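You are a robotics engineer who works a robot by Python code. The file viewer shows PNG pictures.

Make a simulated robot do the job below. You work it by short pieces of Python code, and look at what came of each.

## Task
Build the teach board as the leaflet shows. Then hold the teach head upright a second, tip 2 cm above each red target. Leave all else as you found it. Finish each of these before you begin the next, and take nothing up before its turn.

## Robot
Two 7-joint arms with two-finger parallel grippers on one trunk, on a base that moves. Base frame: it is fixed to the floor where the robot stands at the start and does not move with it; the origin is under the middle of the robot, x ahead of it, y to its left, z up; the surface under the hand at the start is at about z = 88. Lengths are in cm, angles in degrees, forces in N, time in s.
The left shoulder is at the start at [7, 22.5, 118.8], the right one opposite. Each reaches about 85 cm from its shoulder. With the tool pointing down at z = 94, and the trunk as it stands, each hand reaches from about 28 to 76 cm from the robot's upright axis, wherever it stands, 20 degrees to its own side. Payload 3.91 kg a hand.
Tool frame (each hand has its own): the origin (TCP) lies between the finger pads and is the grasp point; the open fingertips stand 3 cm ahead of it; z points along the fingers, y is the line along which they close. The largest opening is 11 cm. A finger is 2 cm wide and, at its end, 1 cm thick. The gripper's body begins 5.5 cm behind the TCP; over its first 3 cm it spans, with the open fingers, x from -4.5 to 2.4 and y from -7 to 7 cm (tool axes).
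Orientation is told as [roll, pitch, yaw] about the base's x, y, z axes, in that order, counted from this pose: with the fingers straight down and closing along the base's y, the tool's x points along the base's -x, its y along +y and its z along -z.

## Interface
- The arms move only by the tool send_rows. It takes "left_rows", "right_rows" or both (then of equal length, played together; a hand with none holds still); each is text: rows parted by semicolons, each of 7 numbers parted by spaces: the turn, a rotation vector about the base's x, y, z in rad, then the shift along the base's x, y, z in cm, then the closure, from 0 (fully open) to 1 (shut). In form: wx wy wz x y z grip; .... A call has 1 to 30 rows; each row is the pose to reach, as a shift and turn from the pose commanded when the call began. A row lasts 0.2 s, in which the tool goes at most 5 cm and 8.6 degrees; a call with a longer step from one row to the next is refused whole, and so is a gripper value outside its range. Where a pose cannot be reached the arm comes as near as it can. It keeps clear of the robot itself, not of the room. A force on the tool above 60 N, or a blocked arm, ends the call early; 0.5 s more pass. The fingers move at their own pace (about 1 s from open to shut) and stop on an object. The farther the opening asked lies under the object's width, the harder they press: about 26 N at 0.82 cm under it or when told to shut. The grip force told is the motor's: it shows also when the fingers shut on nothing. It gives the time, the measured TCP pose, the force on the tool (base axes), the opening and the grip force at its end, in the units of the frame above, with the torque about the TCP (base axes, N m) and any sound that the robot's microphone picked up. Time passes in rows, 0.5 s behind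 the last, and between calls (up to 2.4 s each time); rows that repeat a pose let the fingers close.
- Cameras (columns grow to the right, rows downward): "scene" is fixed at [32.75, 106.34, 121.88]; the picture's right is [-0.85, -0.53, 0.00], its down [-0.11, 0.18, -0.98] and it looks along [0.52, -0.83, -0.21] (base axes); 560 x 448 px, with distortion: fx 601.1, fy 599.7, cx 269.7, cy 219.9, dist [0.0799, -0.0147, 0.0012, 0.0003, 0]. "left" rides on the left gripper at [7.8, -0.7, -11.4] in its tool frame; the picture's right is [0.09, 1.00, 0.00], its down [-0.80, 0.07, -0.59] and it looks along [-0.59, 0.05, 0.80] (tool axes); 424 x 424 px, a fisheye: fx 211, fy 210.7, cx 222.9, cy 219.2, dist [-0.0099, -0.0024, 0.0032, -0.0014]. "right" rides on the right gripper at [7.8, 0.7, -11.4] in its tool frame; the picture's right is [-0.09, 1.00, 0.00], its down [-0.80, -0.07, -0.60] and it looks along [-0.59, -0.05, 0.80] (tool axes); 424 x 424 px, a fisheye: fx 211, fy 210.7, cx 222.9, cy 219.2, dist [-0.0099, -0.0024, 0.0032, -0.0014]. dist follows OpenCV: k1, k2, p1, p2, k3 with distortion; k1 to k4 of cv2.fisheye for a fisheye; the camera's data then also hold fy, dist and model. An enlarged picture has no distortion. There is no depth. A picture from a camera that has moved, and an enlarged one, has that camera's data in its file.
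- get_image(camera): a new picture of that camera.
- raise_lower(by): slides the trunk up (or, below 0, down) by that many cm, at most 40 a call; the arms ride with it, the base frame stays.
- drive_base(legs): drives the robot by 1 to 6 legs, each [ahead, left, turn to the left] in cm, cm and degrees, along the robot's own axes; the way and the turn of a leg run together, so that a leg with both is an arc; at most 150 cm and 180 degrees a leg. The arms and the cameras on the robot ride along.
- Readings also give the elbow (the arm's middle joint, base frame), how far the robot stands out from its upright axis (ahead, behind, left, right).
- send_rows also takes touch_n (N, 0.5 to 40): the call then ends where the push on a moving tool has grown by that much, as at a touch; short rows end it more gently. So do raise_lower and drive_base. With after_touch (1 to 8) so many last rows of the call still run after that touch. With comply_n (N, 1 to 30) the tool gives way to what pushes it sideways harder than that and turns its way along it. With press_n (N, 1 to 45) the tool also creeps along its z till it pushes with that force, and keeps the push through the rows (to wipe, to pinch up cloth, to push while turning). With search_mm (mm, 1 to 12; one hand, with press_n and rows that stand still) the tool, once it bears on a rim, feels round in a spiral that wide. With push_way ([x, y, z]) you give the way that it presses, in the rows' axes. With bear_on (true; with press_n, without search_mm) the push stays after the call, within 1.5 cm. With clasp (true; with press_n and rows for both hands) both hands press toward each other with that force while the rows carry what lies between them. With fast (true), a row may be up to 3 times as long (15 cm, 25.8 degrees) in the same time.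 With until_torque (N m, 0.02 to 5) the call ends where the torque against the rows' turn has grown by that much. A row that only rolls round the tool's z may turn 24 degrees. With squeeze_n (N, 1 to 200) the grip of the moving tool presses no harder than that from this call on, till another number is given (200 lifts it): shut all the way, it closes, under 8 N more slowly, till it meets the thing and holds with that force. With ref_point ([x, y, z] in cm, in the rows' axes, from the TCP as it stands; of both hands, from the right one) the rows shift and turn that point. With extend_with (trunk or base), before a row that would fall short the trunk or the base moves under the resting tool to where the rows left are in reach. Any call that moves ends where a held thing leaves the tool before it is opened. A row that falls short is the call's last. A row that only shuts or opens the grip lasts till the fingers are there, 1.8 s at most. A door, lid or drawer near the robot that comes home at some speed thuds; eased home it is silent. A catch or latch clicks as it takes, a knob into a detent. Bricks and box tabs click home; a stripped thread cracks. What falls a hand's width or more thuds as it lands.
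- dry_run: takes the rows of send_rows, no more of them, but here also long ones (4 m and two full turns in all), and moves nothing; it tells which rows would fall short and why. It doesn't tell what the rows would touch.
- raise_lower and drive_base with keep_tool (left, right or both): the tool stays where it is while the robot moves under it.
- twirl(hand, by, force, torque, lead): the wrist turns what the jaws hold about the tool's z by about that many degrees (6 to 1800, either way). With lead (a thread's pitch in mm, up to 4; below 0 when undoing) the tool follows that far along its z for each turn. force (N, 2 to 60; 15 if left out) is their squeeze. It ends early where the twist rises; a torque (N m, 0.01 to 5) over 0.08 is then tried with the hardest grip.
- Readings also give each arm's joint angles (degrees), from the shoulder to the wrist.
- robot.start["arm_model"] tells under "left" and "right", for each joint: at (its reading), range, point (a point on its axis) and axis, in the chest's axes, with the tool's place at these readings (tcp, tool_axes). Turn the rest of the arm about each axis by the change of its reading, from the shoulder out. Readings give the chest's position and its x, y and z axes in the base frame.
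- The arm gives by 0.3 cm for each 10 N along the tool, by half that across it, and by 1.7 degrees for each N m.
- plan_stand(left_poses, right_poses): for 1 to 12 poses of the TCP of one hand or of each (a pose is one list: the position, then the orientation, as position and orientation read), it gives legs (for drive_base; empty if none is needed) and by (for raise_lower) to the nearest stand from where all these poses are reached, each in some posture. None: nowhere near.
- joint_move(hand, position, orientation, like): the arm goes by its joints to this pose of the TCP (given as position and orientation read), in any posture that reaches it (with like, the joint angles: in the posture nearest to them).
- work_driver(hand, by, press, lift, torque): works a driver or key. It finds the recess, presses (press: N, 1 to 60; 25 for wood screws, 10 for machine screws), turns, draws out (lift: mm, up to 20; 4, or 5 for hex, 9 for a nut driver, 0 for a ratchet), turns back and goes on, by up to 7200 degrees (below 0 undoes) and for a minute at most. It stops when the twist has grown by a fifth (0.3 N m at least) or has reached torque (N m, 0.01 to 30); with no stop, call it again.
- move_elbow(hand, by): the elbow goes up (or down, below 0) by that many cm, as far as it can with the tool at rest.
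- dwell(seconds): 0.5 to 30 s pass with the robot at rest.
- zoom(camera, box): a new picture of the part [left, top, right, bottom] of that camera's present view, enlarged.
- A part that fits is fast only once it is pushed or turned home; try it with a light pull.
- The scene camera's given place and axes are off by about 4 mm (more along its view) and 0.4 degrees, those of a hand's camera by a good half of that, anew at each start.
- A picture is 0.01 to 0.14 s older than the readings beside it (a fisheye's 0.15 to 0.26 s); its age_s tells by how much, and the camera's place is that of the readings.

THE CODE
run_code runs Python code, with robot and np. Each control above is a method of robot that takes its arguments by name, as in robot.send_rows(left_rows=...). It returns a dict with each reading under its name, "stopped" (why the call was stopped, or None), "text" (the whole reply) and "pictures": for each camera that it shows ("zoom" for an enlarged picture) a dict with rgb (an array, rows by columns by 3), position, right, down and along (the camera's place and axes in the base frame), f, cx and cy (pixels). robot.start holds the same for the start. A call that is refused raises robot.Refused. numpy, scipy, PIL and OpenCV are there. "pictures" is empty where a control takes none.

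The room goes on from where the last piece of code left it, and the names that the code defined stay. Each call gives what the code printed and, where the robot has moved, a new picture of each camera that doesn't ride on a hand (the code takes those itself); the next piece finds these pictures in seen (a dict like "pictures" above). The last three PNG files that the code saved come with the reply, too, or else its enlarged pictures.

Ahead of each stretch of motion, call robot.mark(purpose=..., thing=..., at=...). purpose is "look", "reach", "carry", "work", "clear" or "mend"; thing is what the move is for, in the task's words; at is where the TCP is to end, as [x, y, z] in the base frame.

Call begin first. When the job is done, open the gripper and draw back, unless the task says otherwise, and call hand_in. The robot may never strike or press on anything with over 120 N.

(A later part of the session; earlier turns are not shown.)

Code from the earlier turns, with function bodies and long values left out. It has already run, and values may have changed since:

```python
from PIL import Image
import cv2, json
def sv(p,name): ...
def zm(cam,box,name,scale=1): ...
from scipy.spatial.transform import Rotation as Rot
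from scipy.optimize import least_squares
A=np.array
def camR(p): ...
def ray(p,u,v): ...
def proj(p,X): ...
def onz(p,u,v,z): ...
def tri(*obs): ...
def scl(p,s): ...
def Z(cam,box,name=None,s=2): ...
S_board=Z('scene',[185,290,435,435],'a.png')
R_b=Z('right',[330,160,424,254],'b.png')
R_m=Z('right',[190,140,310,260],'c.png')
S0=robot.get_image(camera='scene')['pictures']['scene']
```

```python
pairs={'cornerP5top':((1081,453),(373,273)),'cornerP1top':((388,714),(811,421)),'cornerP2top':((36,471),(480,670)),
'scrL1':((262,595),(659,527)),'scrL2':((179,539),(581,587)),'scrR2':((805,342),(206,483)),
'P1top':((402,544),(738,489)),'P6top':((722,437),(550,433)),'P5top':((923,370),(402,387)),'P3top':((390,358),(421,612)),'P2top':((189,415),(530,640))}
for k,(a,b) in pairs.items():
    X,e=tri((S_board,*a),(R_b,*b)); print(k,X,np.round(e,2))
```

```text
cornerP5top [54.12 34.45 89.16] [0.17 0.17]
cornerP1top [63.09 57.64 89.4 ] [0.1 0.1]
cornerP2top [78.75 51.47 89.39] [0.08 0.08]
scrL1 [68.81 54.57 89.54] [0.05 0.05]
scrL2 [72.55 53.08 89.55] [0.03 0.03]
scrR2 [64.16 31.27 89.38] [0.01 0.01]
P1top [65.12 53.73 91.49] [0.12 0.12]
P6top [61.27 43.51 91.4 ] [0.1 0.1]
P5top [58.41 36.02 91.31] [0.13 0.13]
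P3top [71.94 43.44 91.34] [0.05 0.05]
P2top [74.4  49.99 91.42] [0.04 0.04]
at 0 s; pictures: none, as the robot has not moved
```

```python
S_l=Z('scene',[165,265,275,355],'a.png')
S_m=Z('scene',[270,250,410,340],'b.png')
S_r=Z('scene',[410,230,540,350],'c.png')
```

```text
at 0 s; pictures: a.png, b.png, c.png
```

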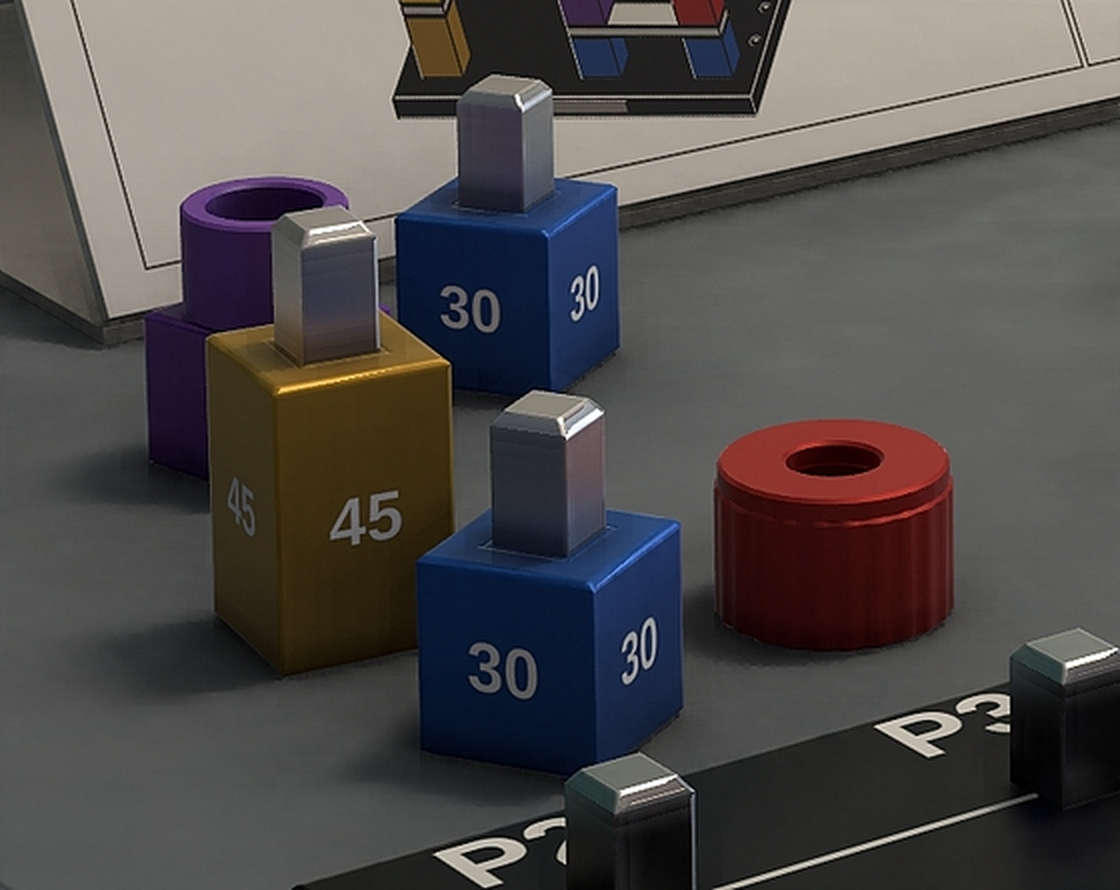

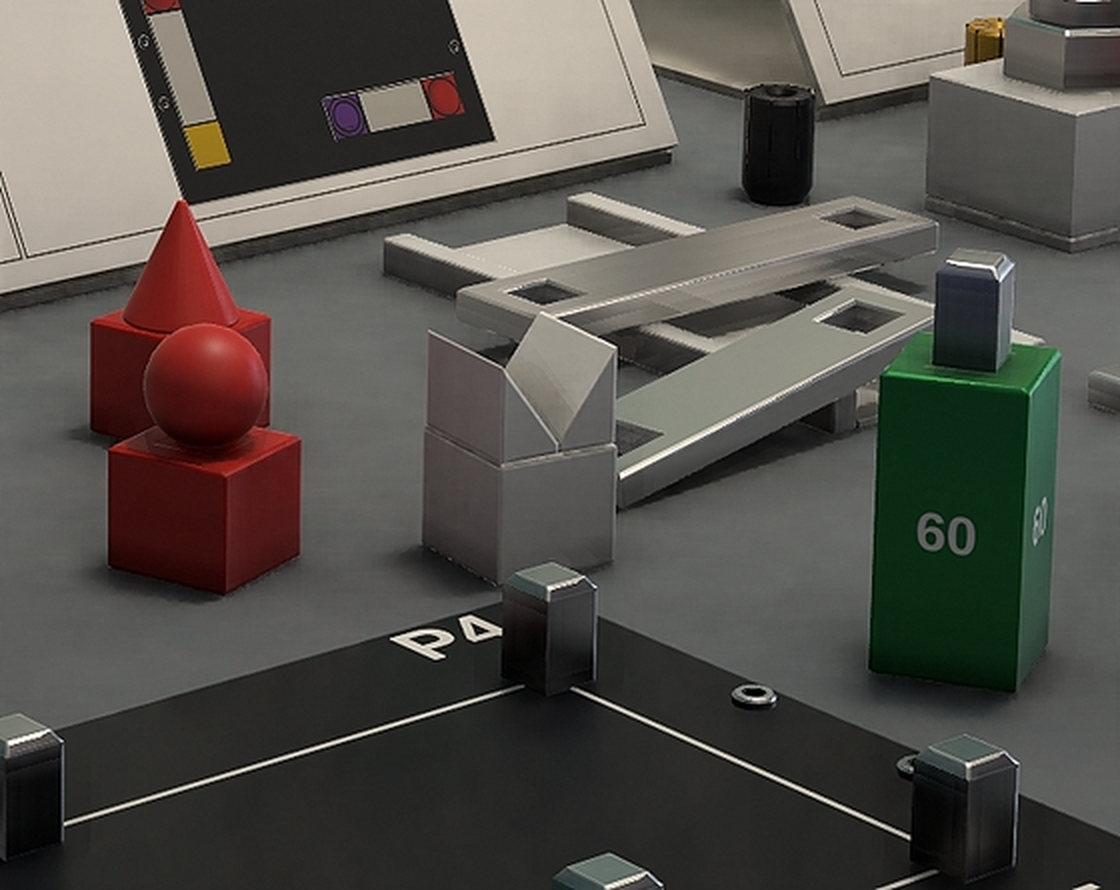

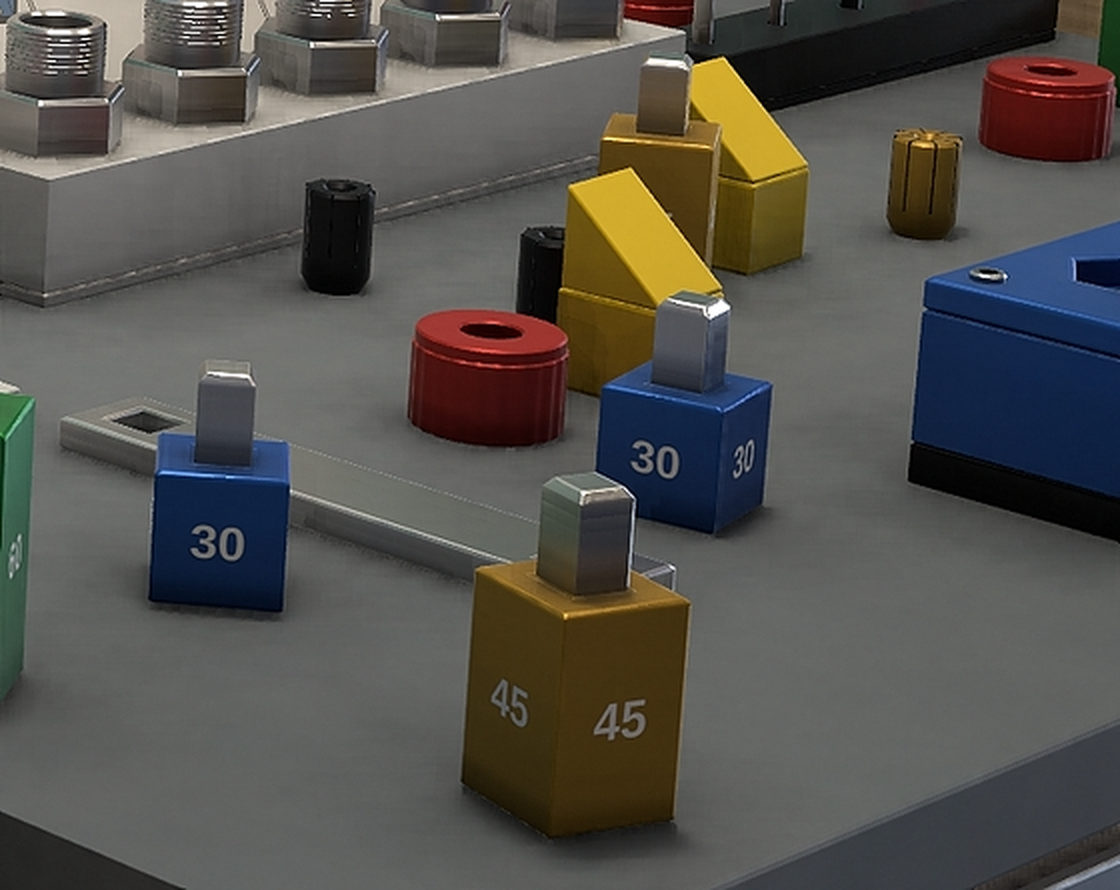

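```python
ZT=87.9
def corners(x,y,yaw,w):
    a=np.radians(yaw+45+90*np.arange(4)); return np.stack([x+w/np.sqrt(2)*np.cos(a),y+w/np.sqrt(2)*np.sin(a)],1)
def fitbox(p,bot,top,h0,w=None,h=None,zt=None):
    zt=ZT if zt is None else zt
    pts=[onz(p,*q,zt) for q in bot]+[onz(p,*q,zt+h0) for q in top]; c=np.mean(pts,0); best=None
    for y0 in (0,22,45,67):
      for off in (0,1):
        def f(v):
            W=w or v[3]; H=h or v[4]; C=corners(v[0],v[1],v[2],W); r=[]
            for L,z in ((bot,zt),(top,zt+H)):
                P=proj(p,np.c_[C,np.full(4,z)])
                for q in L:
                    d=P-A(q); r+=list(d[np.argmin((d**2).sum(1))])
            return r+[(v[3]-3)*.01,(v[4]-h0)*.01]
        s=least_squares(f,[c[0]+.4*off,c[1]-.7*off,y0,3,h0])
        if best is None or s.cost<best.cost: best=s
    v=best.x.copy(); v[2]=(v[2]+45)%90-45
    return v,np.sqrt(2*best.cost/(len(bot)+len(top)))
obs={
'goldL':(S_l,[(215,610),(283,674)],[(207,335),(277,396),(452,363)],4.5),
'blueLfar':(S_l,[(619,346)],[(397,217),(549,234),(617,185)],3),
'blueLnear':(S_l,[(422,749),(683,708)],[(417,560),(594,590),(682,519)],3),
'ball':(S_m,[(109,568),(226,595),(299,554)],[(108,454),(226,476),(301,436)],2.6),
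'vee':(S_m,[(423,546),(499,586),(611,561)],[(426,429),(501,466),(616,445)],2.6),
'green1':(S_m,[(869,671),(1015,692),(1047,641)],[(880,373),(1029,392),(1062,349)],6),
'blueM':(S_r,[(149,600),(282,611)],[(154,474),(289,480),(289,441),(160,433)],3),
'blueR':(S_r,[(715,533),(765,499)],[(601,387),(722,412),(773,382)],3),
'goldF':(S_r,[(461,781),(552,836),(674,821)],[(476,568),(566,619),(690,600)],4.5),
}
for k,(p,b,t,h) in obs.items(): print(k,*fitbox(p,b,t,h))
print('cone',onz(S_m,91,431,ZT),onz(S_m,91,320,ZT+2.6),onz(S_m,271,316,ZT+2.6))
print('purple',onz(S_l,149,460,ZT))
print('wedge1',onz(S_r,600,395,ZT),'wedge2',onz(S_r,748,274,ZT),'gold3',onz(S_r,660,130,ZT+4.5))
print('green2',onz(S0,555,244,ZT),'teach',onz(S0,136,307,ZT+.5))
print('leaflet',onz(S0,174,298,ZT),onz(S0,354,262,ZT),onz(S0,372,253,ZT),onz(S0,492,226,ZT))
print('table',onz(S0,66,285,ZT),onz(S0,277,428,ZT),onz(S0,559,323,ZT))
print('link long',onz(S_r,146,419,ZT+.8), onz(R_m,507,576,ZT+.8),onz(R_m,680,250,ZT+.8))
print('rack link',onz(S_m,547,292,ZT+2.0),onz(S_m,858,217,ZT+2.0), 'lean',onz(S_m,858,316,ZT+2.3),onz(S_m,625,438,ZT+1))
```

```text
goldL [ 85.96  41.62 -29.19   2.75   4.28] 1.5796076193339832
blueLfar [90.65 31.19 12.59  2.73  2.83] 0.37357196582967545
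blueLnear [80.93 42.98  9.75  2.75  2.83] 1.2037889948342992
ball [77.63 27.27 -1.97  2.75  2.42] 2.012915564919849
vee [ 72.55  23.59 -29.03   2.68   2.45] 1.5376029554144954
green1 [63.09 24.09  8.16  2.75  5.81] 0.8642109779758145
blueM [60.13 15.59 17.2   2.73  2.86] 1.8454335390113885
blueR [52.93  4.85 -9.91  2.81  2.78] 1.5713339288671664
goldF [ 50.81  23.51 -39.57   2.73   4.32] 1.6489743437556237
cone [83.57 21.74 87.9 ] [83.39 22.05 90.5 ] [80.29 19.77 90.5 ]
purple [92.78 37.87 87.9 ]
wedge1 [56.33 -2.19 87.9 ] wedge2 [ 55.54 -14.92  87.9 ] gold3 [ 57.32 -11.34  92.4 ]
green2 [ 49.38 -40.51  87.9 ] teach [98.88 40.88 88.4 ]
leaflet [97.53 33.44 87.9 ] [81.02 -2.64 87.9 ] [ 80.67 -11.12  87.9 ] [ 65.31 -52.27  87.9 ]
table [118.53  38.13  87.9 ] [62.19 58.1  87.9 ] [42.05 10.91 87.9 ]
link long [64.32  7.86 88.7 ] [64.46  6.63 88.7 ] [53.21 11.13 88.7 ]
rack link [76.89 13.35 89.9 ] [73.31  4.24 89.9 ] lean [70.06 12.23 90.2 ] [72.48 18.72 88.9 ]
at 0 s; pictures: none, as the robot has not moved
```

```python
print(json.dumps(robot.start['arm_model'],default=lambda o:np.asarray(o).tolist()))
L_u=Z('left',[40,0,330,240],'a.png',2.5)
S_u=Z('scene',[260,280,560,448],'b.png')
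R_g=Z('right',[15,130,135,250],'c.png')
```

```text
{"left": {"at": [9.81, 144.0, 8.68, 111.68, -83.86, 56.61, 114.5], "range": [[-66.0, 170.0], [-23.0, 147.0], [-147.0, 147.0], [2.0, 144.0], [-84.0, 84.0], [-115.0, 115.0], [-172.0, 172.0]], "point": [[6.65, 15.32, 0.06], [6.65, 22.32, 0.07], [5.39, 27.6, 7.25], [4.37, 39.68, 24.52], [31.67, 31.26, 24.64], [34.28, 36.96, 20.53], [34.31, 36.97, 15.03]], "axis": [[0.0, -1.0, -0.0015], [0.9849, -0.0003, 0.1732], [0.1401, -0.5865, -0.7977], [0.2493, 0.8006, -0.5449], [-0.2238, -0.4998, -0.8367], [-0.9101, 0.4143, -0.0041], [-0.0051, -0.0014, 1.0]], "slides": [false, false, false, false, false, false, false], "tcp": [34.38, 36.99, 1.53], "tool_axes": [[-1.0, -0.0004, -0.0051], [-0.0004, 1.0, 0.0014], [0.0051, 0.0014, -1.0]]}, "right": {"at": [156.76, 3.15, -133.87, 99.8, -39.31, 59.62, -172.19], "range": [[-66.0, 170.0], [-23.0, 147.0], [-147.0, 147.0], [2.0, 144.0], [-84.0, 84.0], [-115.0, 115.0], [-172.0, 172.0]], "point": [[6.65, -15.68, 0.02], [6.65, -22.68, 0.01], [10.18, -23.18, 8.27], [19.7, -22.92, 27.09], [37.14, -2.29, 17.79], [43.57, -1.4, 14.03], [43.59, -1.39, 8.53]], "axis": [[0.0, -1.0, -0.0015], [0.92, 0.0006, -0.3918], [0.3913, -0.0563, 0.9186], [-0.6483, 0.6916, 0.3185], [0.4968, 0.0672, 0.8653], [-0.136, 0.9907, 0.0012], [0.0049, 0.0019, -1.0]], "slides": [false, false, false, false, false, false, false], "tcp": [43.66, -1.37, -4.97], "tool_axes": [[-1.0, -0.0001, -0.0049], [-0.0001, 1.0, 0.0019], [0.0049, 0.0019, -1.0]]}}
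at 0 s; pictures: a.png, b.png, c.png
```

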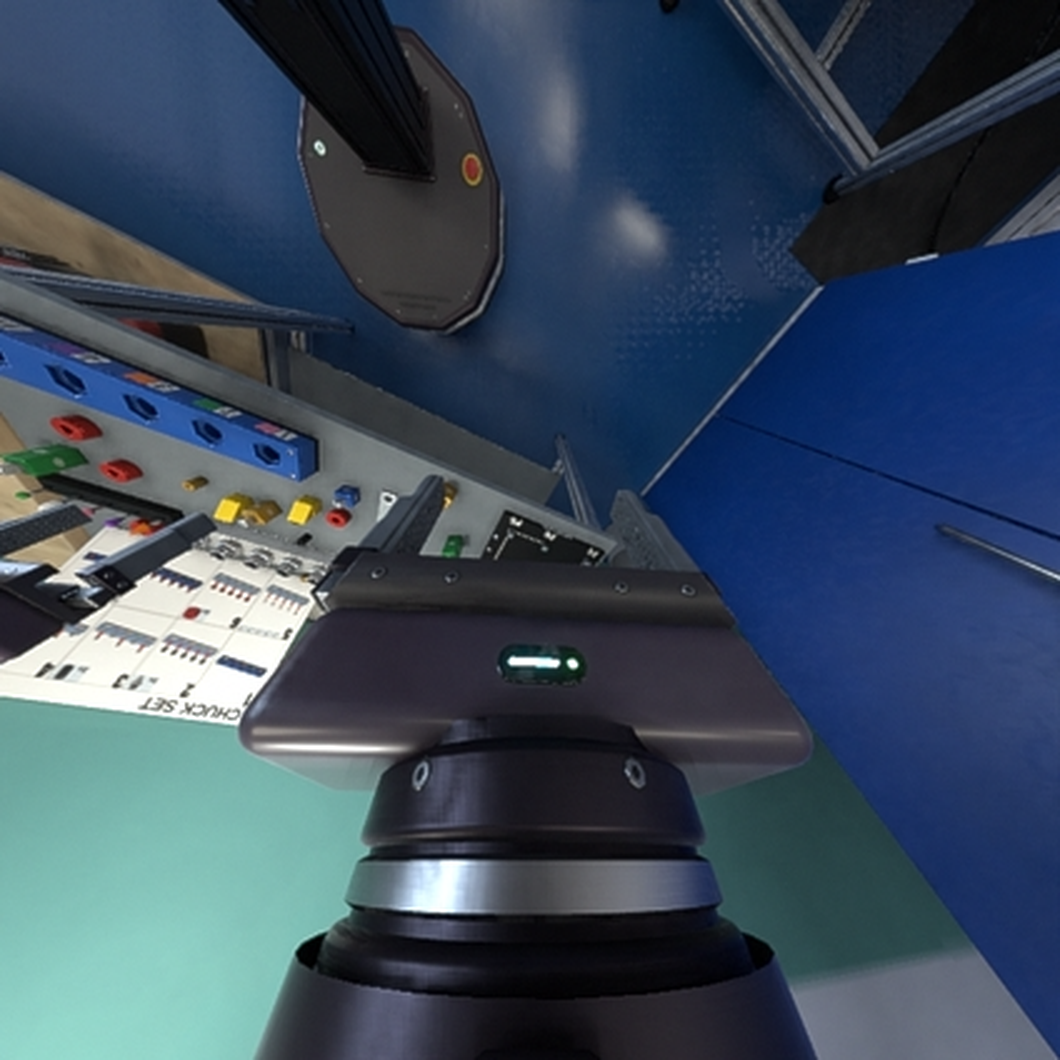

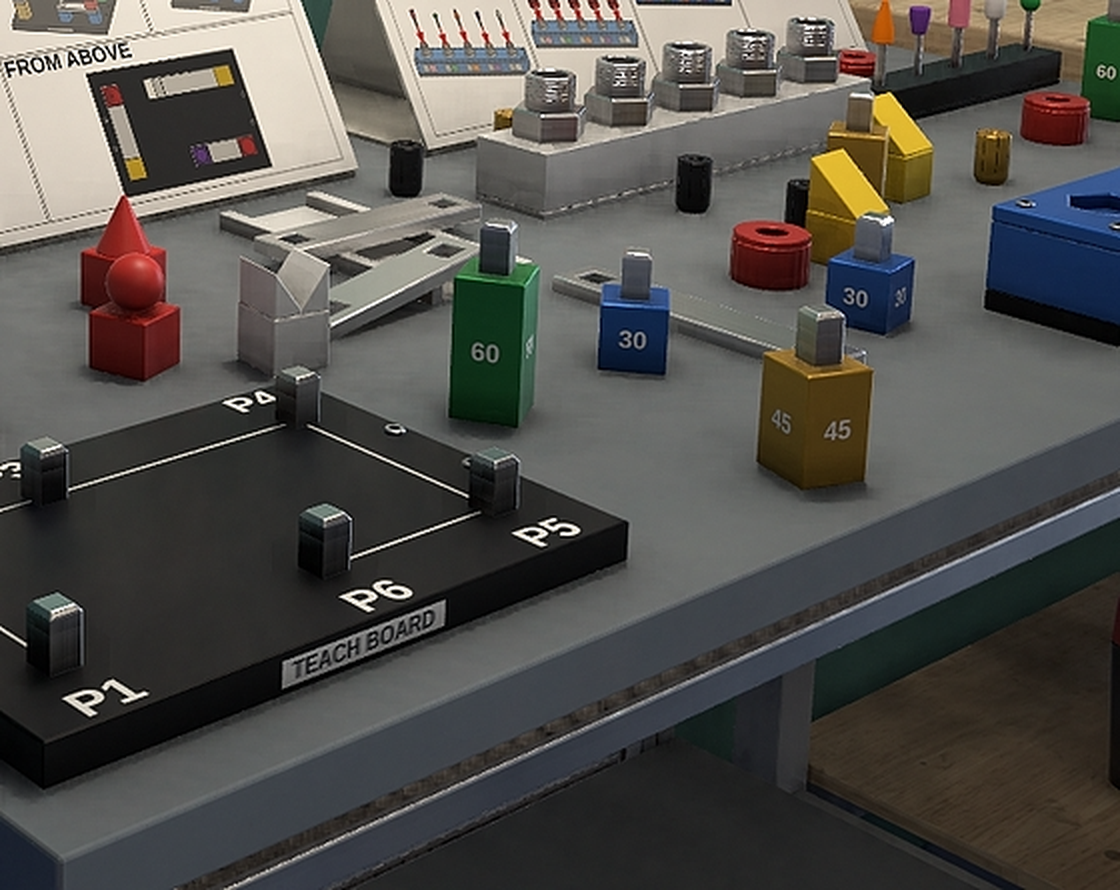

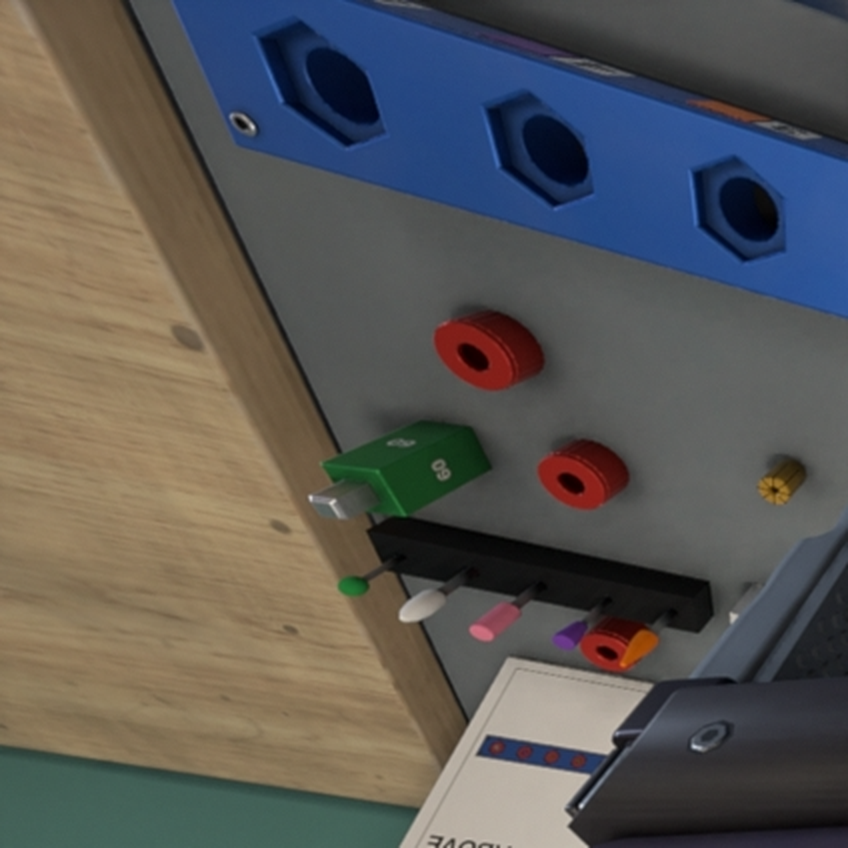

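```python
print('cab',onz(L_u,645,495,0),onz(L_u,818,290,0),'legs',onz(L_u,353,328,0),onz(L_u,560,436,0),'base front',onz(L_u,440,328,20),onz(L_u,440,328,25))
print('green2',*fitbox(R_g,[(472,428),(491,466),(428,421)],[(325,464),(381,471),(403,516)],6))
print(tri((R_g,325,505),(S_u,1115,5)))
AM=robot.start['arm_model']
def fk(hand,q):
    m=AM[hand]; R=np.eye(3); t=np.zeros(3); pts=[]; axs=[]
    for i in range(7):
        a=A(m['axis'][i]); a=a/np.linalg.norm(a); p=A(m['point'][i]); pts.append(R@p+t); axs.append(R@a)
        Ri=Rot.from_rotvec(a*np.radians(q[i]-m['at'][i])).as_matrix()
        t=t+R@(p-Ri@p); R=R@Ri
    return R@A(m['tcp'])+t, R@A(m['tool_axes']).T, A(pts), A(axs)
R_DOWN=np.diag([-1.,1,-1])
def Rt(yaw,pitch=0,roll=0): return Rot.from_euler('xyz',[roll,pitch,yaw],degrees=True).as_matrix()@R_DOWN
def ik(hand,pos,R,q0,stand=(0,0,0,118.88),it=60,margin=3):
    Rb=Rot.from_euler('z',stand[2],degrees=True).as_matrix(); P=Rb.T@(A(pos)-A([stand[0],stand[1],stand[3]])); Rr=Rb.T@R
    rg=A(AM[hand]['range']); lo=rg[:,0]+margin; hi=rg[:,1]-margin; q=np.clip(A(q0,float),lo,hi)
    for _ in range(it):
        p,Rc,pts,ax=fk(hand,q); e=np.r_[P-p,20*Rot.from_matrix(Rr@Rc.T).as_rotvec()]
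        if np.linalg.norm(e)<.02: break
        J=np.r_[np.cross(ax,p-pts).T,20*ax.T]; free=np.ones(7,bool)
        for k in range(3):
            Jf=J*free; dq=np.degrees(Jf.T@np.linalg.solve(Jf@Jf.T+np.eye(6)*1.0,e))
            dq*=min(1,15/max(1e-9,np.abs(dq).max())); bad=((q<=lo+1e-6)&(dq<0))|((q>=hi-1e-6)&(dq>0))
            if not (bad&free).any(): break
            free&=~bad
        q=np.clip(q+dq,lo,hi)
    return q,np.linalg.norm(e)
for h in ('left','right'):
    p,R,pts,ax=fk(h,AM[h]['at']); print(h,np.linalg.norm(pts[3]-pts[1]),np.linalg.norm(pts[5]-pts[3]),np.linalg.norm(p-pts[5]),pts)
```

```text
cab [ 91.66 110.98   0.  ] [ -0.33 144.99   0.  ] legs [ 27.23 -37.02   0.  ] [62.38 54.98  0.  ] base front [24.54  4.56 20.  ] [24.67  6.   25.  ]
green2 [ 49.15 -42.86 -15.16   2.55   5.94] 1.3566143833327757
(array([ 49.92, -46.02,  93.68]), [0.04487625925348219, 0.044876259253492014])
left 30.07275344892782 30.297303510378608 19.000286839940074 [[ 6.65 15.32  0.06]
 [ 6.65 22.32  0.07]
 [ 5.39 27.6   7.25]
 [ 4.37 39.68 24.52]
 [31.67 31.26 24.64]
 [34.28 36.96 20.53]
 [34.31 36.97 15.03]]
right 30.061378877223845 34.69078984399174 19.000236840629118 [[  6.65 -15.68   0.02]
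 [  6.65 -22.68   0.01]
 [ 10.18 -23.18   8.27]
 [ 19.7  -22.92  27.09]
 [ 37.14  -2.29  17.79]
 [ 43.57  -1.4   14.03]
 [ 43.59  -1.39   8.53]]
at 0 s; pictures: none, as the robot has not moved
```

```python
ST=dict(robot.start)
def pose(hand,r=None):
    r=r or ST; o=r[hand+'_orientation']; return A(r[hand+'_position'],float),Rt(o[2],o[1],o[0])
GR={'left':0.,'right':0.}
def g_of(op): return float(np.clip(1-op/11.,0,1))
def dense(hand,wps,rad=3.):
    p0,R0_=pose(hand); V=[np.r_[0,0,0,0,0,0,GR[hand]]]; rr=[0]
    for w in wps:
        p,R,g=w[:3]; rr.append(w[3] if len(w)>3 else rad)
        if np.isscalar(R): R=Rt(R)
        rv=Rot.from_matrix(R@R0_.T).as_rotvec()
        n=np.linalg.norm(rv)
        if n>1e-6:
            alt=rv*(1-2*np.pi/n)
            if np.linalg.norm(alt-V[-1][:3])<np.linalg.norm(rv-V[-1][:3]): rv=alt
        V.append(np.r_[rv,A(p,float)-p0,V[-1][6] if g is None else g])
    D=[V[0]]
    for i in range(1,len(V)-1):
        a,b,c=V[i-1],V[i],V[i+1]; la=np.linalg.norm((a-b)[3:6]); lc=np.linalg.norm((c-b)[3:6])
        s=b+(a-b)*min(.5,rr[i]/max(la,1e-6)); e=b+(c-b)*min(.5,rr[i]/max(lc,1e-6))
        for t in np.linspace(0,1,15): D.append((1-t)**2*s+2*t*(1-t)*b+t*t*e)
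    D.append(V[-1]); return A(D)
def sample(D,vmax=4.2,amax=7.5,n=None,ramp=2.5):
    d=np.diff(D,axis=0); ds=np.maximum(np.linalg.norm(d[:,3:6],axis=1)/vmax,np.degrees(np.linalg.norm(d[:,:3],axis=1))/amax)+1e-6
    s=np.r_[0,np.cumsum(ds)]; T=s[-1]
    nn=int(np.ceil(T+ramp)) if T>ramp else max(1,int(np.ceil(2*np.sqrt(T*ramp))))
    n=max(n or 0,nn); t=np.linspace(0,n,n*20+1); rp=min(ramp*n/nn,n/2)
    v=np.minimum(1,np.minimum(t,n-t)/rp); c=np.r_[0,np.cumsum((v[1:]+v[:-1])/2)]; c=c/c[-1]*T
    ss=c[20::20]; return np.stack([np.interp(ss,s,D[:,k]) for k in range(7)],1)
def txt(M): return '; '.join(' '.join('%.4f'%x for x in r) for r in M)
def plan(left=None,right=None,**k):
    Ds={h:dense(h,w) for h,w in (('left',left),('right',right)) if w}
    n=max(len(sample(D,**k)) for D in Ds.values())
    return {h:sample(D,n=n,**k) for h,D in Ds.items()}
def brief(r,hands=('left','right')):
    for h in hands:
        print(h,'p',r[h+'_position'],'o',r[h+'_orientation'],'F',r[h+'_force'],'T',r[h+'_torque'],'gap',r[h+'_finger_gap'],'gf',r[h+'_gripper_force'],'q',r[h+'_joint angles'])
    known=('left_','right_','t:','trunk','robot x','stands out','chest')
    ex=[l for l in r['text'].split('\n') if not l.startswith(known)]
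    print('t',r['t'],'stopped',r['stopped'],ex)
def send(P,quiet=False,**kw):
    global ST
    n=len(next(iter(P.values())))
    assert n<=30,n
    r=robot.send_rows(**{h+'_rows':txt(M) for h,M in P.items()},**kw); ST=r
    for h,M in P.items(): GR[h]=float(M[-1][6])
    if not quiet: brief(r,list(P))
    return r
def dry(P):
    r=robot.dry_run(**{h+'_rows':txt(M) for h,M in P.items()}); print(len(next(iter(P.values()))),'rows:',r['text']); return r
P=plan(right=[([47,-25,110],-10,g_of(8),10),([49.3,-43.5,103.5],-15,g_of(6))])
dry(P)
print('wood',onz(R_g,130,0,ZT),onz(R_g,335,450,ZT),onz(R_g,10,0,ZT+3),onz(R_g,260,450,ZT+3))
print('bits holder',onz(R_g,368,530,ZT+1.8),onz(R_g,698,632,ZT+1.8),'green bit',onz(R_g,352,586,ZT+6))
for st in [(7,42,-21),(7,45,-25)]:
    w,u,h=st; x=.934*w+.358*u; y=-.358*w+.934*u; print(st,x,y)
```

```text
14 rows: right hand would fall short: row 4, 5, 6, 7, 8, 9, 10, 11, 12, 13, 14 (row 4: joint 3, 7 at its end (1 is at the shoulder); short by 3.0 cm and 1.0 degrees; another posture of the arm reaches the last pose; with extend_with the robot looks for a place from which the rows are in reach)
wood [ 29.1  -42.69  87.9 ] [ 48.84 -50.7   87.9 ] [ 29.29 -43.92  90.9 ] [ 47.49 -50.82  90.9 ]
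bits holder [ 53.43 -50.58  89.7 ] [ 63.23 -33.97  89.7 ] green bit [ 54.92 -48.55  93.9 ]
(7, 42, -21) 21.573999999999998 36.722
(7, 45, -25) 22.648 39.524
at 0 s; pictures: scene
```

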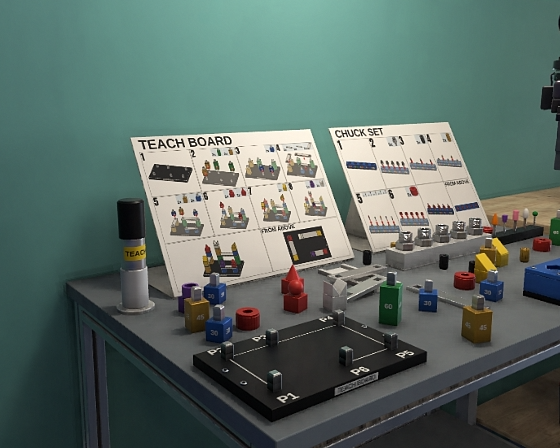

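```python
rng=np.random.default_rng(0)
def sols(hand,pos,R,stand=(0,0,0,118.88),n=60):
    rg=A(AM[hand]['range']); out=[]
    for i in range(n):
        q,e=ik(hand,pos,R,rng.uniform(rg[:,0],rg[:,1]),stand)
        if e<.05:
            m=np.minimum(q-rg[:,0],rg[:,1]-q).min(); out.append((m,q,fk(hand,q)[2][3]))
    out.sort(key=lambda t:-t[0]); return out
for nm,h,pos,yaw,st in [('g2','right',[49.3,-43.5,103.5],-15,(0,0,0,118.88)),('P4r','right',[67.5,32.5,98],-21,(21.6,36.7,-21,118.88)),('P4l','left',[67.5,32.5,98],-21,(21.6,36.7,-21,118.88)),('P1l','left',[65,53.7,98],-21,(21.6,36.7,-21,118.88))]:
    o=sols(h,pos,Rt(yaw),st); print(nm,len(o))
    for m,q,el in o[::3]: print('  %.0f'%m,np.round(q),np.round(el))
```

```text
g2 19
  17 [ 129.   -6.  124.   89.   62.   40. -155.] [ 31. -21.  18.]
  11 [-33. 136.  17.  88. -66.  38. 132.] [ 20. -43.  17.]
  9 [-32. 138.  14.  89. -62.  40. 133.] [ 20. -42.  18.]
  7 [ 138.   -1.  135.   92.   44.   47. -165.] [ 28. -23.  21.]
  3 [-41. 127.  35.  84. -81.  28. 125.] [ 20. -46.  13.]
  3 [-41. 127.  35.  84. -81.  28. 125.] [ 20. -46.  13.]
  3 [-29. 144.   5.  91. -51.  44. 140.] [ 20. -40.  20.]
P4r 8
  4 [ 132.  -19. -130.   82.  -38.   46. -162.] [ 28. -11.  18.]
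  3 [ 133.  -20. -132.   82.  -35.   47. -159.] [ 28. -11.  18.]
  3 [ 133.  -20. -132.   82.  -34.   47. -159.] [ 28. -11.  18.]
P4l 10
  8 [ 117.   33. -114.  109.  -75.   19.  164.] [30. 37. 12.]
  6 [ 123.   31. -121.  110.  -69.   22.  166.] [29. 36. 14.]
  3 [ 112.   35. -107.  108.  -81.   16.  162.] [31. 38.  9.]
  3 [ 111.   35. -106.  108.  -81.   16.  162.] [31. 38.  9.]
P1l 14
  12 [-16. 117.  17. 132. -71.  19. 143.] [12. 49. 13.]
  11 [-17. 116.  19. 132. -73.  18. 143.] [13. 49. 13.]
  11 [-18. 116.  19. 132. -73.  18. 143.] [13. 49. 13.]
  6 [-10. 141.  -1. 134. -43.  26. 150.] [12. 41. 23.]
  3 [-10. 144.  -2. 134. -40.  26. 151.] [13. 40. 24.]
at 0 s; pictures: none, as the robot has not moved
```

```python
for zc in (118.88,130):
  st=(21.6,36.7,-21,zc)
  for nm,h,pos,yaw,s_ in [('g2','right',[49.3,-43.5,94],-105,(0,0,0,zc)),('P4r','right',[67.5,32.5,98],-111,st),('P1r','right',[65,53.7,98],-201,st),('P4l','left',[67.5,32.5,98],-111,st),('P1l','left',[65,53.7,98],-111,st),('w2','right',[55,-16,92],-111,st),('blLf','left',[90.6,31.2,91.5],-77,st)]:
    o=sols(h,pos,Rt(yaw),s_,40); print(zc,nm,len(o))
    for m,q,el in o[:12:3]: print('  %.0f'%m,np.round(q),np.round(el))
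```

```text
118.88 g2 12
  16 [122.  -3. 131.  90.  50.  32. -72.] [ 33. -22.  15.]
  4 [ 115.   62. -124.   84.  -80.   13. -146.] [ 21. -48.   6.]
  3 [ 127.   57. -144.   86.  -70.   21. -141.] [ 22. -47.   9.]
  3 [ -39.  144.    1.   93.  -36.   37. -122.] [ 24. -40.  18.]
118.88 P4r 9
  10 [ 114.  -13. -110.   74.  -72.   30.  -93.] [ 33. -14.  11.]
  9 [ 118.  -14. -115.   76.  -65.   35.  -89.] [ 32. -14.  13.]
  3 [ 108.  -12. -102.   70.  -81.   22.  -98.] [ 34. -15.   8.]
118.88 P1r 0
118.88 P4l 11
  19 [ 126.   29. -124.  111.  -65.   24.   77.] [29. 36. 15.]
  4 [ 112.   34. -107.  108.  -80.   16.   72.] [31. 38.  9.]
  3 [ 112.   35. -106.  108.  -81.   16.   72.] [31. 38.  9.]
  3 [ 111.   35. -106.  108.  -81.   16.   72.] [31. 38.  9.]
118.88 P1l 7
  12 [-17. 117.  18. 132. -72.  18.  53.] [13. 49. 13.]
  11 [-12. 125.  10. 133. -63.  21.  55.] [12. 47. 17.]
  3 [-10. 144.  -2. 134. -40.  26.  61.] [13. 40. 24.]
118.88 w2 14
  9 [ -57.  129.   39.   91.  -66.   19. -145.] [ 24. -45.   9.]
  4 [ -45.  143.   14.   95.  -42.   30. -133.] [ 25. -40.  16.]
  3 [ 105.   58. -113.   88.  -81.    8. -152.] [ 24. -47.   4.]
  3 [ -45.  144.   12.   96.  -41.   31. -132.] [ 25. -40.  16.]
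118.88 blLf 19
  11 [  65.   -5.  -17.   30.   70. -104. -114.] [ 35.  19. -11.]
  8 [  52.   -2.   -4.   55.    8. -107.  -60.] [ 31.  21. -17.]
  8 [  54.   -1.  -12.   51.   31. -107.  -78.] [ 32.  21. -16.]
  7 [  99.    4. -140.   34.  -66.   46.   70.] [37. 23.  4.]
130 g2 22
  16 [  96.   61. -118.   79.  -68.    7. -146.] [ 23. -48.   1.]
  5 [  19.    9.   25.   88.   -0. -110.   79.] [ 18. -28. -27.]
  5 [ 110.   55. -142.   82.  -56.   16. -139.] [ 24. -47.   5.]
  4 [ 81. -11.  96.  75.  80.  -6. -48.] [ 36. -19.  -5.]
130 P4r 17
  9 [  97.  -14. -111.   68.  -71.   15.  -96.] [ 35. -14.   3.]
  3 [  88.  -12. -100.   64.  -81.    3. -103.] [ 36. -14.  -1.]
  3 [  25.  -20.  -41.   80.    6. -112.  129.] [ 20. -11. -24.]
  3 [  26.  -19.  -43.   80.   13. -112.  124.] [ 20. -12. -24.]
130 P1r 0
130 P4l 7
  18 [ 111.   27. -129.  107.  -58.   11.   76.] [33. 34.  9.]
  15 [ 101.   32. -115.  105.  -69.    5.   72.] [33. 37.  5.]
  6 [  91.   35. -103.  103.  -78.   -1.   68.] [32. 38.  0.]
130 P1l 7
  17 [-49. 110.  30. 127. -65.  -1.  50.] [16. 50.  6.]
  15 [-51. 109.  33. 126. -67.  -2.  49.] [16. 50.  6.]
  3 [ 84.  79. -96. 125. -81.  -8.  46.] [15. 51. -1.]
130 w2 17
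  10 [ 99. -13. 128.  84.  55.  13. -72.] [ 36. -17.   4.]
  6 [  19.    1.   27.   89.  -26. -109.   89.] [ 18. -24. -28.]
  6 [  17.   13.    5.   88.   33. -109.   49.] [ 17. -29. -27.]
  3 [  66.   56.  -77.   78.  -81.  -11. -161.] [ 24. -47.  -7.]
130 blLf 11
  25 [ 54.   2.  -1.  34. -39. -87. -18.] [ 32.  23. -16.]
  22 [ 48.  -1.  -1.  43.  -7. -91. -47.] [ 30.  22. -18.]
  20 [ 48.  -3.  -2.  43.   8. -91. -60.] [ 30.  21. -18.]
  6 [  70.   -9.   19.    8.   58.  -66. -110.] [35. 18. -8.]
at 0 s; pictures: none, as the robot has not moved
```

```python
def ikm(hand,pos,R,q0,stand,it=40):
    Rb=Rot.from_euler('z',stand[2],degrees=True).as_matrix(); P=Rb.T@(A(pos)-A([stand[0],stand[1],stand[3]])); Rr=Rb.T@R
    rg=A(AM[hand]['range']); q=A(q0,float)
    for k in range(it):
        p,Rc,pts,ax=fk(hand,q); e=np.r_[P-p,20*Rot.from_matrix(Rr@Rc.T).as_rotvec()]
        J=np.r_[np.cross(ax,p-pts).T,20*ax.T]; Jp=J.T@np.linalg.inv(J@J.T+np.eye(6)*.5)
        dq=np.degrees(Jp@e); nv=np.linalg.svd(J)[2][-1]
        d1=q-rg[:,0]; d2=rg[:,1]-q; m=min(d1.min(),d2.min()); w1=np.exp(-(d1-m)/5); w2=np.exp(-(d2-m)/5); g=(w1-w2)/(w1.sum()+w2.sum())
        if k<it-5: dq+=nv*(nv@g)*10
        q=q+dq*min(1,20/max(1e-9,np.abs(dq).max()))
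    d=np.minimum(q-rg[:,0],rg[:,1]-q)
    return q,(d.min() if np.linalg.norm(e)<.2 else -99),int(d.argmin())+1
PEG={'P1':[65.12,53.73],'P2':[74.4,49.99],'P3':[71.94,43.44],'P4':[67.6,32.3],'P5':[58.41,36.02],'P6':[61.27,43.51]}
Rp=[('w2',[55,-16,92],-111),('g3',[57.3,-12,93],-100),('blR',[53,5,92],-100),('goF',[51,23.5,93],-129),('lk',[75,9,93],-111),('lkL',[59,9,91.2],-111),('cone',[82,21,92],-111),
    ('P1',[65,53.7,98],-111),('P1h',[65,53.7,110],-111),('P2',[74.4,50,94],-111),('P3h',[72,43.4,112],-111),('P4',[67.6,32.3,95],-111),('P4h',[67.6,32.3,112],-111),('P5',[58.4,36,93],-111),('L12',[70,52,98],-201)]
Lp=[('blLf',[90.6,31.2,92],-77),('pur',[91,37,92],-111),('teach',[98.9,40.9,103],-111),('teachH',[98.9,40.9,112],-111),('P1',[65,53.7,94],-111),('P2h',[74.4,50,120],-111),('P4',[67.6,32.3,100],-111),('P5h',[58.4,36,114],-111),('P6',[61.3,43.5,97],-111)]
def evalst(w,u,h,zc,seedR=[120,10,-120,85,-60,25,-90],seedL=[120,30,-120,100,-60,25,75]):
    st=(.934*w+.358*u,-.358*w+.934*u,h,zc); s=''
    for hand,L,seed in (('right',Rp,seedR),('left',Lp,seedL)):
        s+=' | '
        for nm,p,y in L:
            q,m,j=ikm(hand,p,Rt(y),seed,st); s+='%s %d(%d) '%(nm,m,j)
    print((w,u,h,zc),s)
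for zc in (112,119,126,132):
    for u in (52,58): evalst(8,u,-21,zc)
```

```text
(8, 52, -21, 112)  | w2 4(5) g3 3(7) blR 8(5) goF 6(4) lk 15(3) lkL 14(5) cone 14(3) P1 -3(2) P1h -2(2) P2 -10(2) P3h 1(2) P4 26(2) P4h 17(1) P5 27(4) L12 -6(2)  | blLf 3(3) pur 12(3) teach -28(3) teachH -32(3) P1 6(4) P2h -2(3) P4 24(3) P5h 11(1) P6 12(4) 
(8, 58, -21, 112)  | w2 -4(7) g3 -6(7) blR 2(5) goF 2(4) lk 13(5) lkL 10(5) cone 15(3) P1 8(2) P1h 9(2) P2 4(2) P3h 12(2) P4 24(3) P4h 16(1) P5 18(4) L12 6(2)  | blLf -6(3) pur 11(3) teach -26(3) teachH -30(3) P1 8(4) P2h 3(1) P4 24(2) P5h 13(1) P6 17(4) 
(8, 52, -21, 119)  | w2 7(7) g3 4(7) blR 11(5) goF 8(4) lk 18(5) lkL 17(5) cone 16(2) P1 -4(2) P1h -2(2) P2 -11(2) P3h 3(2) P4 25(2) P4h 24(5) P5 26(2) L12 -6(2)  | blLf 8(3) pur 15(5) teach -22(3) teachH -29(3) P1 7(4) P2h 5(5) P4 24(3) P5h 19(1) P6 11(4) 
(8, 58, -21, 119)  | w2 -1(7) g3 -3(7) blR 7(5) goF 4(4) lk 16(5) lkL 14(5) cone 17(5) P1 7(2) P1h 9(2) P2 3(2) P3h 15(2) P4 24(3) P4h 22(5) P5 20(4) L12 6(2)  | blLf -5(3) pur 15(3) teach -21(3) teachH -28(3) P1 9(4) P2h 10(1) P4 24(2) P5h 21(1) P6 17(4) 
(8, 52, -21, 126)  | w2 8(7) g3 5(7) blR 16(5) goF 13(4) lk 20(5) lkL 20(5) cone 14(2) P1 -5(2) P1h -3(2) P2 -13(2) P3h 5(2) P4 24(5) P4h 26(2) P5 25(2) L12 -7(2)  | blLf 4(3) pur 18(5) teach -17(3) teachH -23(3) P1 12(4) P2h 9(5) P4 24(3) P5h 21(4) P6 15(4) 
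(8, 58, -21, 126)  | w2 1(7) g3 -1(7) blR 14(5) goF 10(4) lk 19(5) lkL 18(5) cone 19(5) P1 6(2) P1h 8(2) P2 3(2) P3h 16(2) P4 24(3) P4h 24(3) P5 25(4) L12 5(2)  | blLf -10(3) pur 17(3) teach -18(3) teachH -23(3) P1 14(4) P2h 14(5) P4 24(2) P5h 28(1) P6 20(4) 
(8, 52, -21, 132)  | w2 9(7) g3 6(7) blR 21(5) goF 20(4) lk 22(5) lkL 23(5) cone 9(2) P1 -6(2) P1h -4(2) P2 -16(2) P3h 6(2) P4 24(5) P4h 26(2) P5 24(5) L12 -8(2)  | blLf -8(3) pur 19(3) teach -16(3) teachH -18(3) P1 19(4) P2h 12(5) P4 24(3) P5h 19(4) P6 20(4) 
(8, 58, -21, 132)  | w2 3(7) g3 0(7) blR 18(7) goF 17(4) lk 22(5) lkL 22(5) cone 20(5) P1 5(2) P1h 7(2) P2 2(2) P3h 16(2) P4 24(5) P4h 24(3) P5 24(5) L12 4(2)  | blLf -23(3) pur 8(3) teach -18(3) teachH -19(3) P1 20(4) P2h 17(5) P4 23(2) P5h 28(4) P6 24(3)
at 0 s; pictures: none, as the robot has not moved
```

```python
robot.mark(purpose='reach',thing='green 60 post',at=[49.3,-43.7,103.5])
ST=robot.raise_lower(by=8); brief(ST)
R1=robot.get_image(camera='right')['pictures']['right']
P=plan(right=[([48,-30,113],-80,g_of(6.5),10),([49.3,-43.7,103.5],-105,g_of(5.2))])
dry(P)
R1_b=Z('right',[320,140,424,244],'a.png'); R1_g=Z('right',[35,125,135,225],'b.png'); R1_m=Z('right',[140,130,330,250],'c.png')
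```

```text
left p [35.1, 37.39, 127.95] o [-0.2, 0.1, 0.0] F [0.5, 0.5, -0.5] T [-0.01, 0.01, -0.03] gap 10.98 gf 0.0 q [9.7, 144.1, 8.8, 111.6, -84.0, 56.7, 114.4]
right p [44.33, -0.96, 121.42] o [-0.1, 0.1, 0.1] F [0.6, 0.7, -0.1] T [-0.02, 0.02, 0.0] gap 11.0 gf 0.0 q [156.8, 2.9, -134.0, 99.7, -39.1, 59.8, -172.1]
t 1.5 stopped None []
17 rows: every row is in reach
at 2 s; pictures: scene, a.png, b.png, c.png
```

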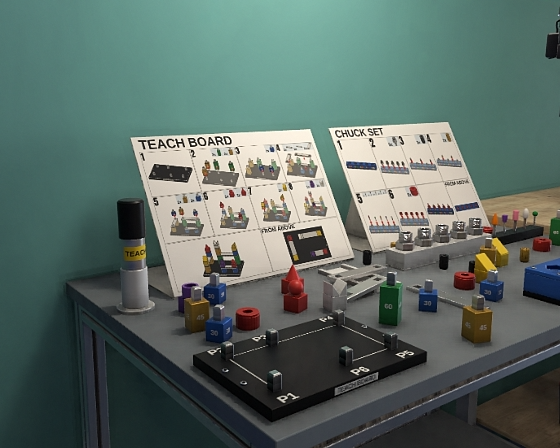

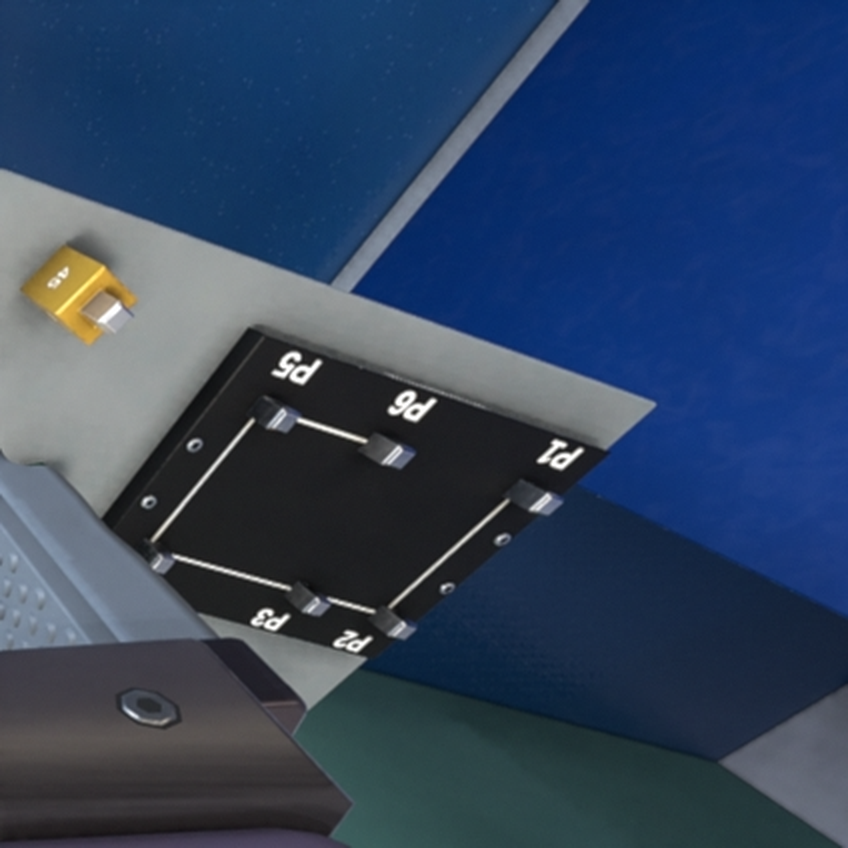

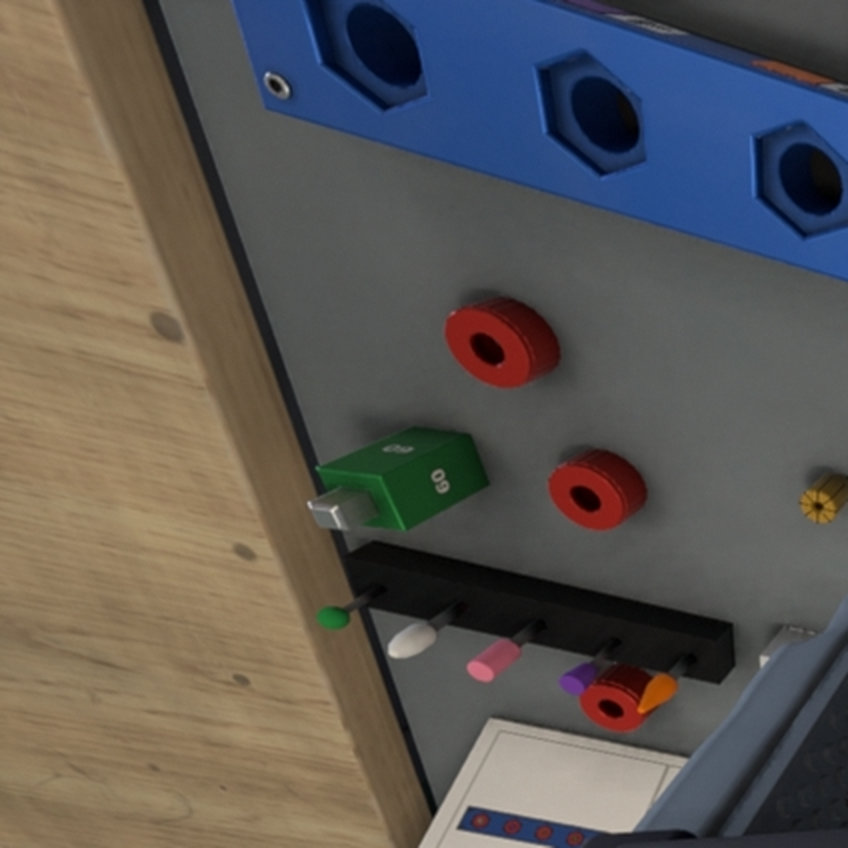

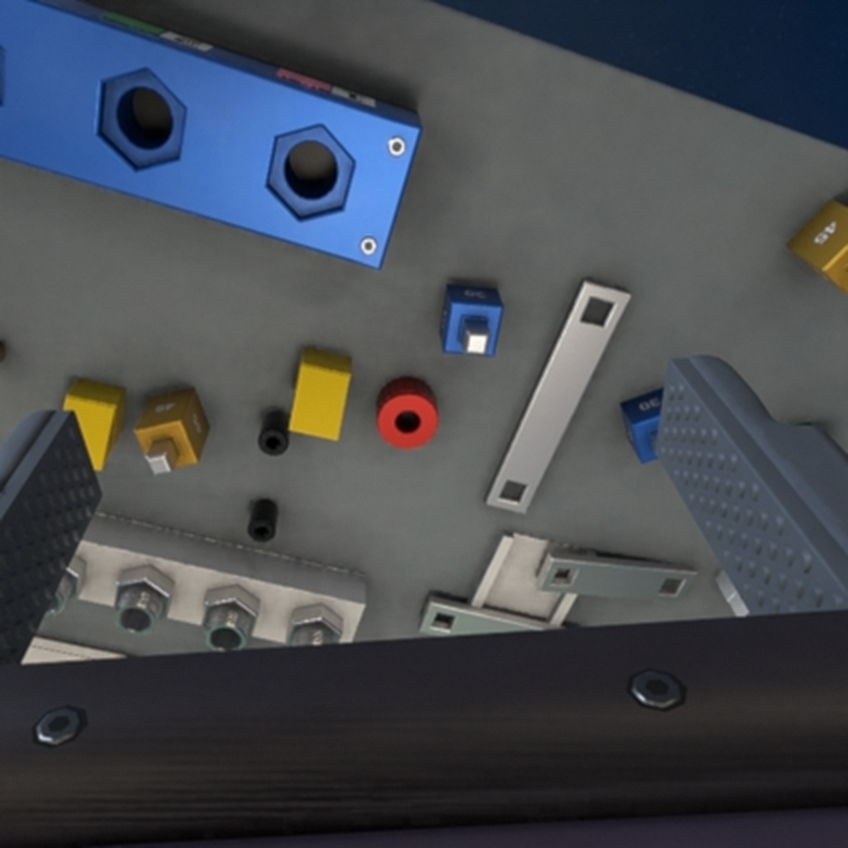

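```python
def snap(hand): return robot.get_image(camera=hand)['pictures'][hand]
def ZA(cam,X,half,name=None,s=2,p=None):
    p=p or snap(cam); u,v=proj(p,X)[0]; W,H=p['rgb'].shape[1],p['rgb'].shape[0]
    hh=half*(.8 if cam=='scene' else 1)
    u=np.clip(u,half,W-half); v=np.clip(v,hh,H-hh)
    return Z(cam,[u-half,v-hh,u+half,v+hh],name,s)
def camtool(hand,p):
    t,R=pose(hand); return R.T@(A(p['position'])-t), R.T@camR(p)
robot.mark(purpose='reach',thing='green 60 post',at=[49.3,-43.7,103.5])
send(P)
R2=snap('right'); sv(scl(R2,2),'a.png'); print(camtool('right',R2))
G2=ZA('right',[49.3,-43.7,92],50,'b.png',p=R2)
```

```text
right p [49.45, -44.03, 103.66] o [0.1, -0.3, -105.3] F [-0.1, -0.8, -0.5] T [0.01, 0.0, 0.0] gap 5.22 gf 0.1 q [129.3, 58.9, -141.0, 86.6, -75.2, 19.7, -143.2]
t 6.0 stopped None ["right joints allow a turn about the tool's z of: [320.0, -30.0]"]
(array([  7.59,   0.69, -11.51]), array([[-0.09, -0.8 , -0.59],
       [ 1.  , -0.07, -0.05],
       [ 0.  , -0.59,  0.8 ]]))
at 6 s; pictures: scene, a.png, b.png
```

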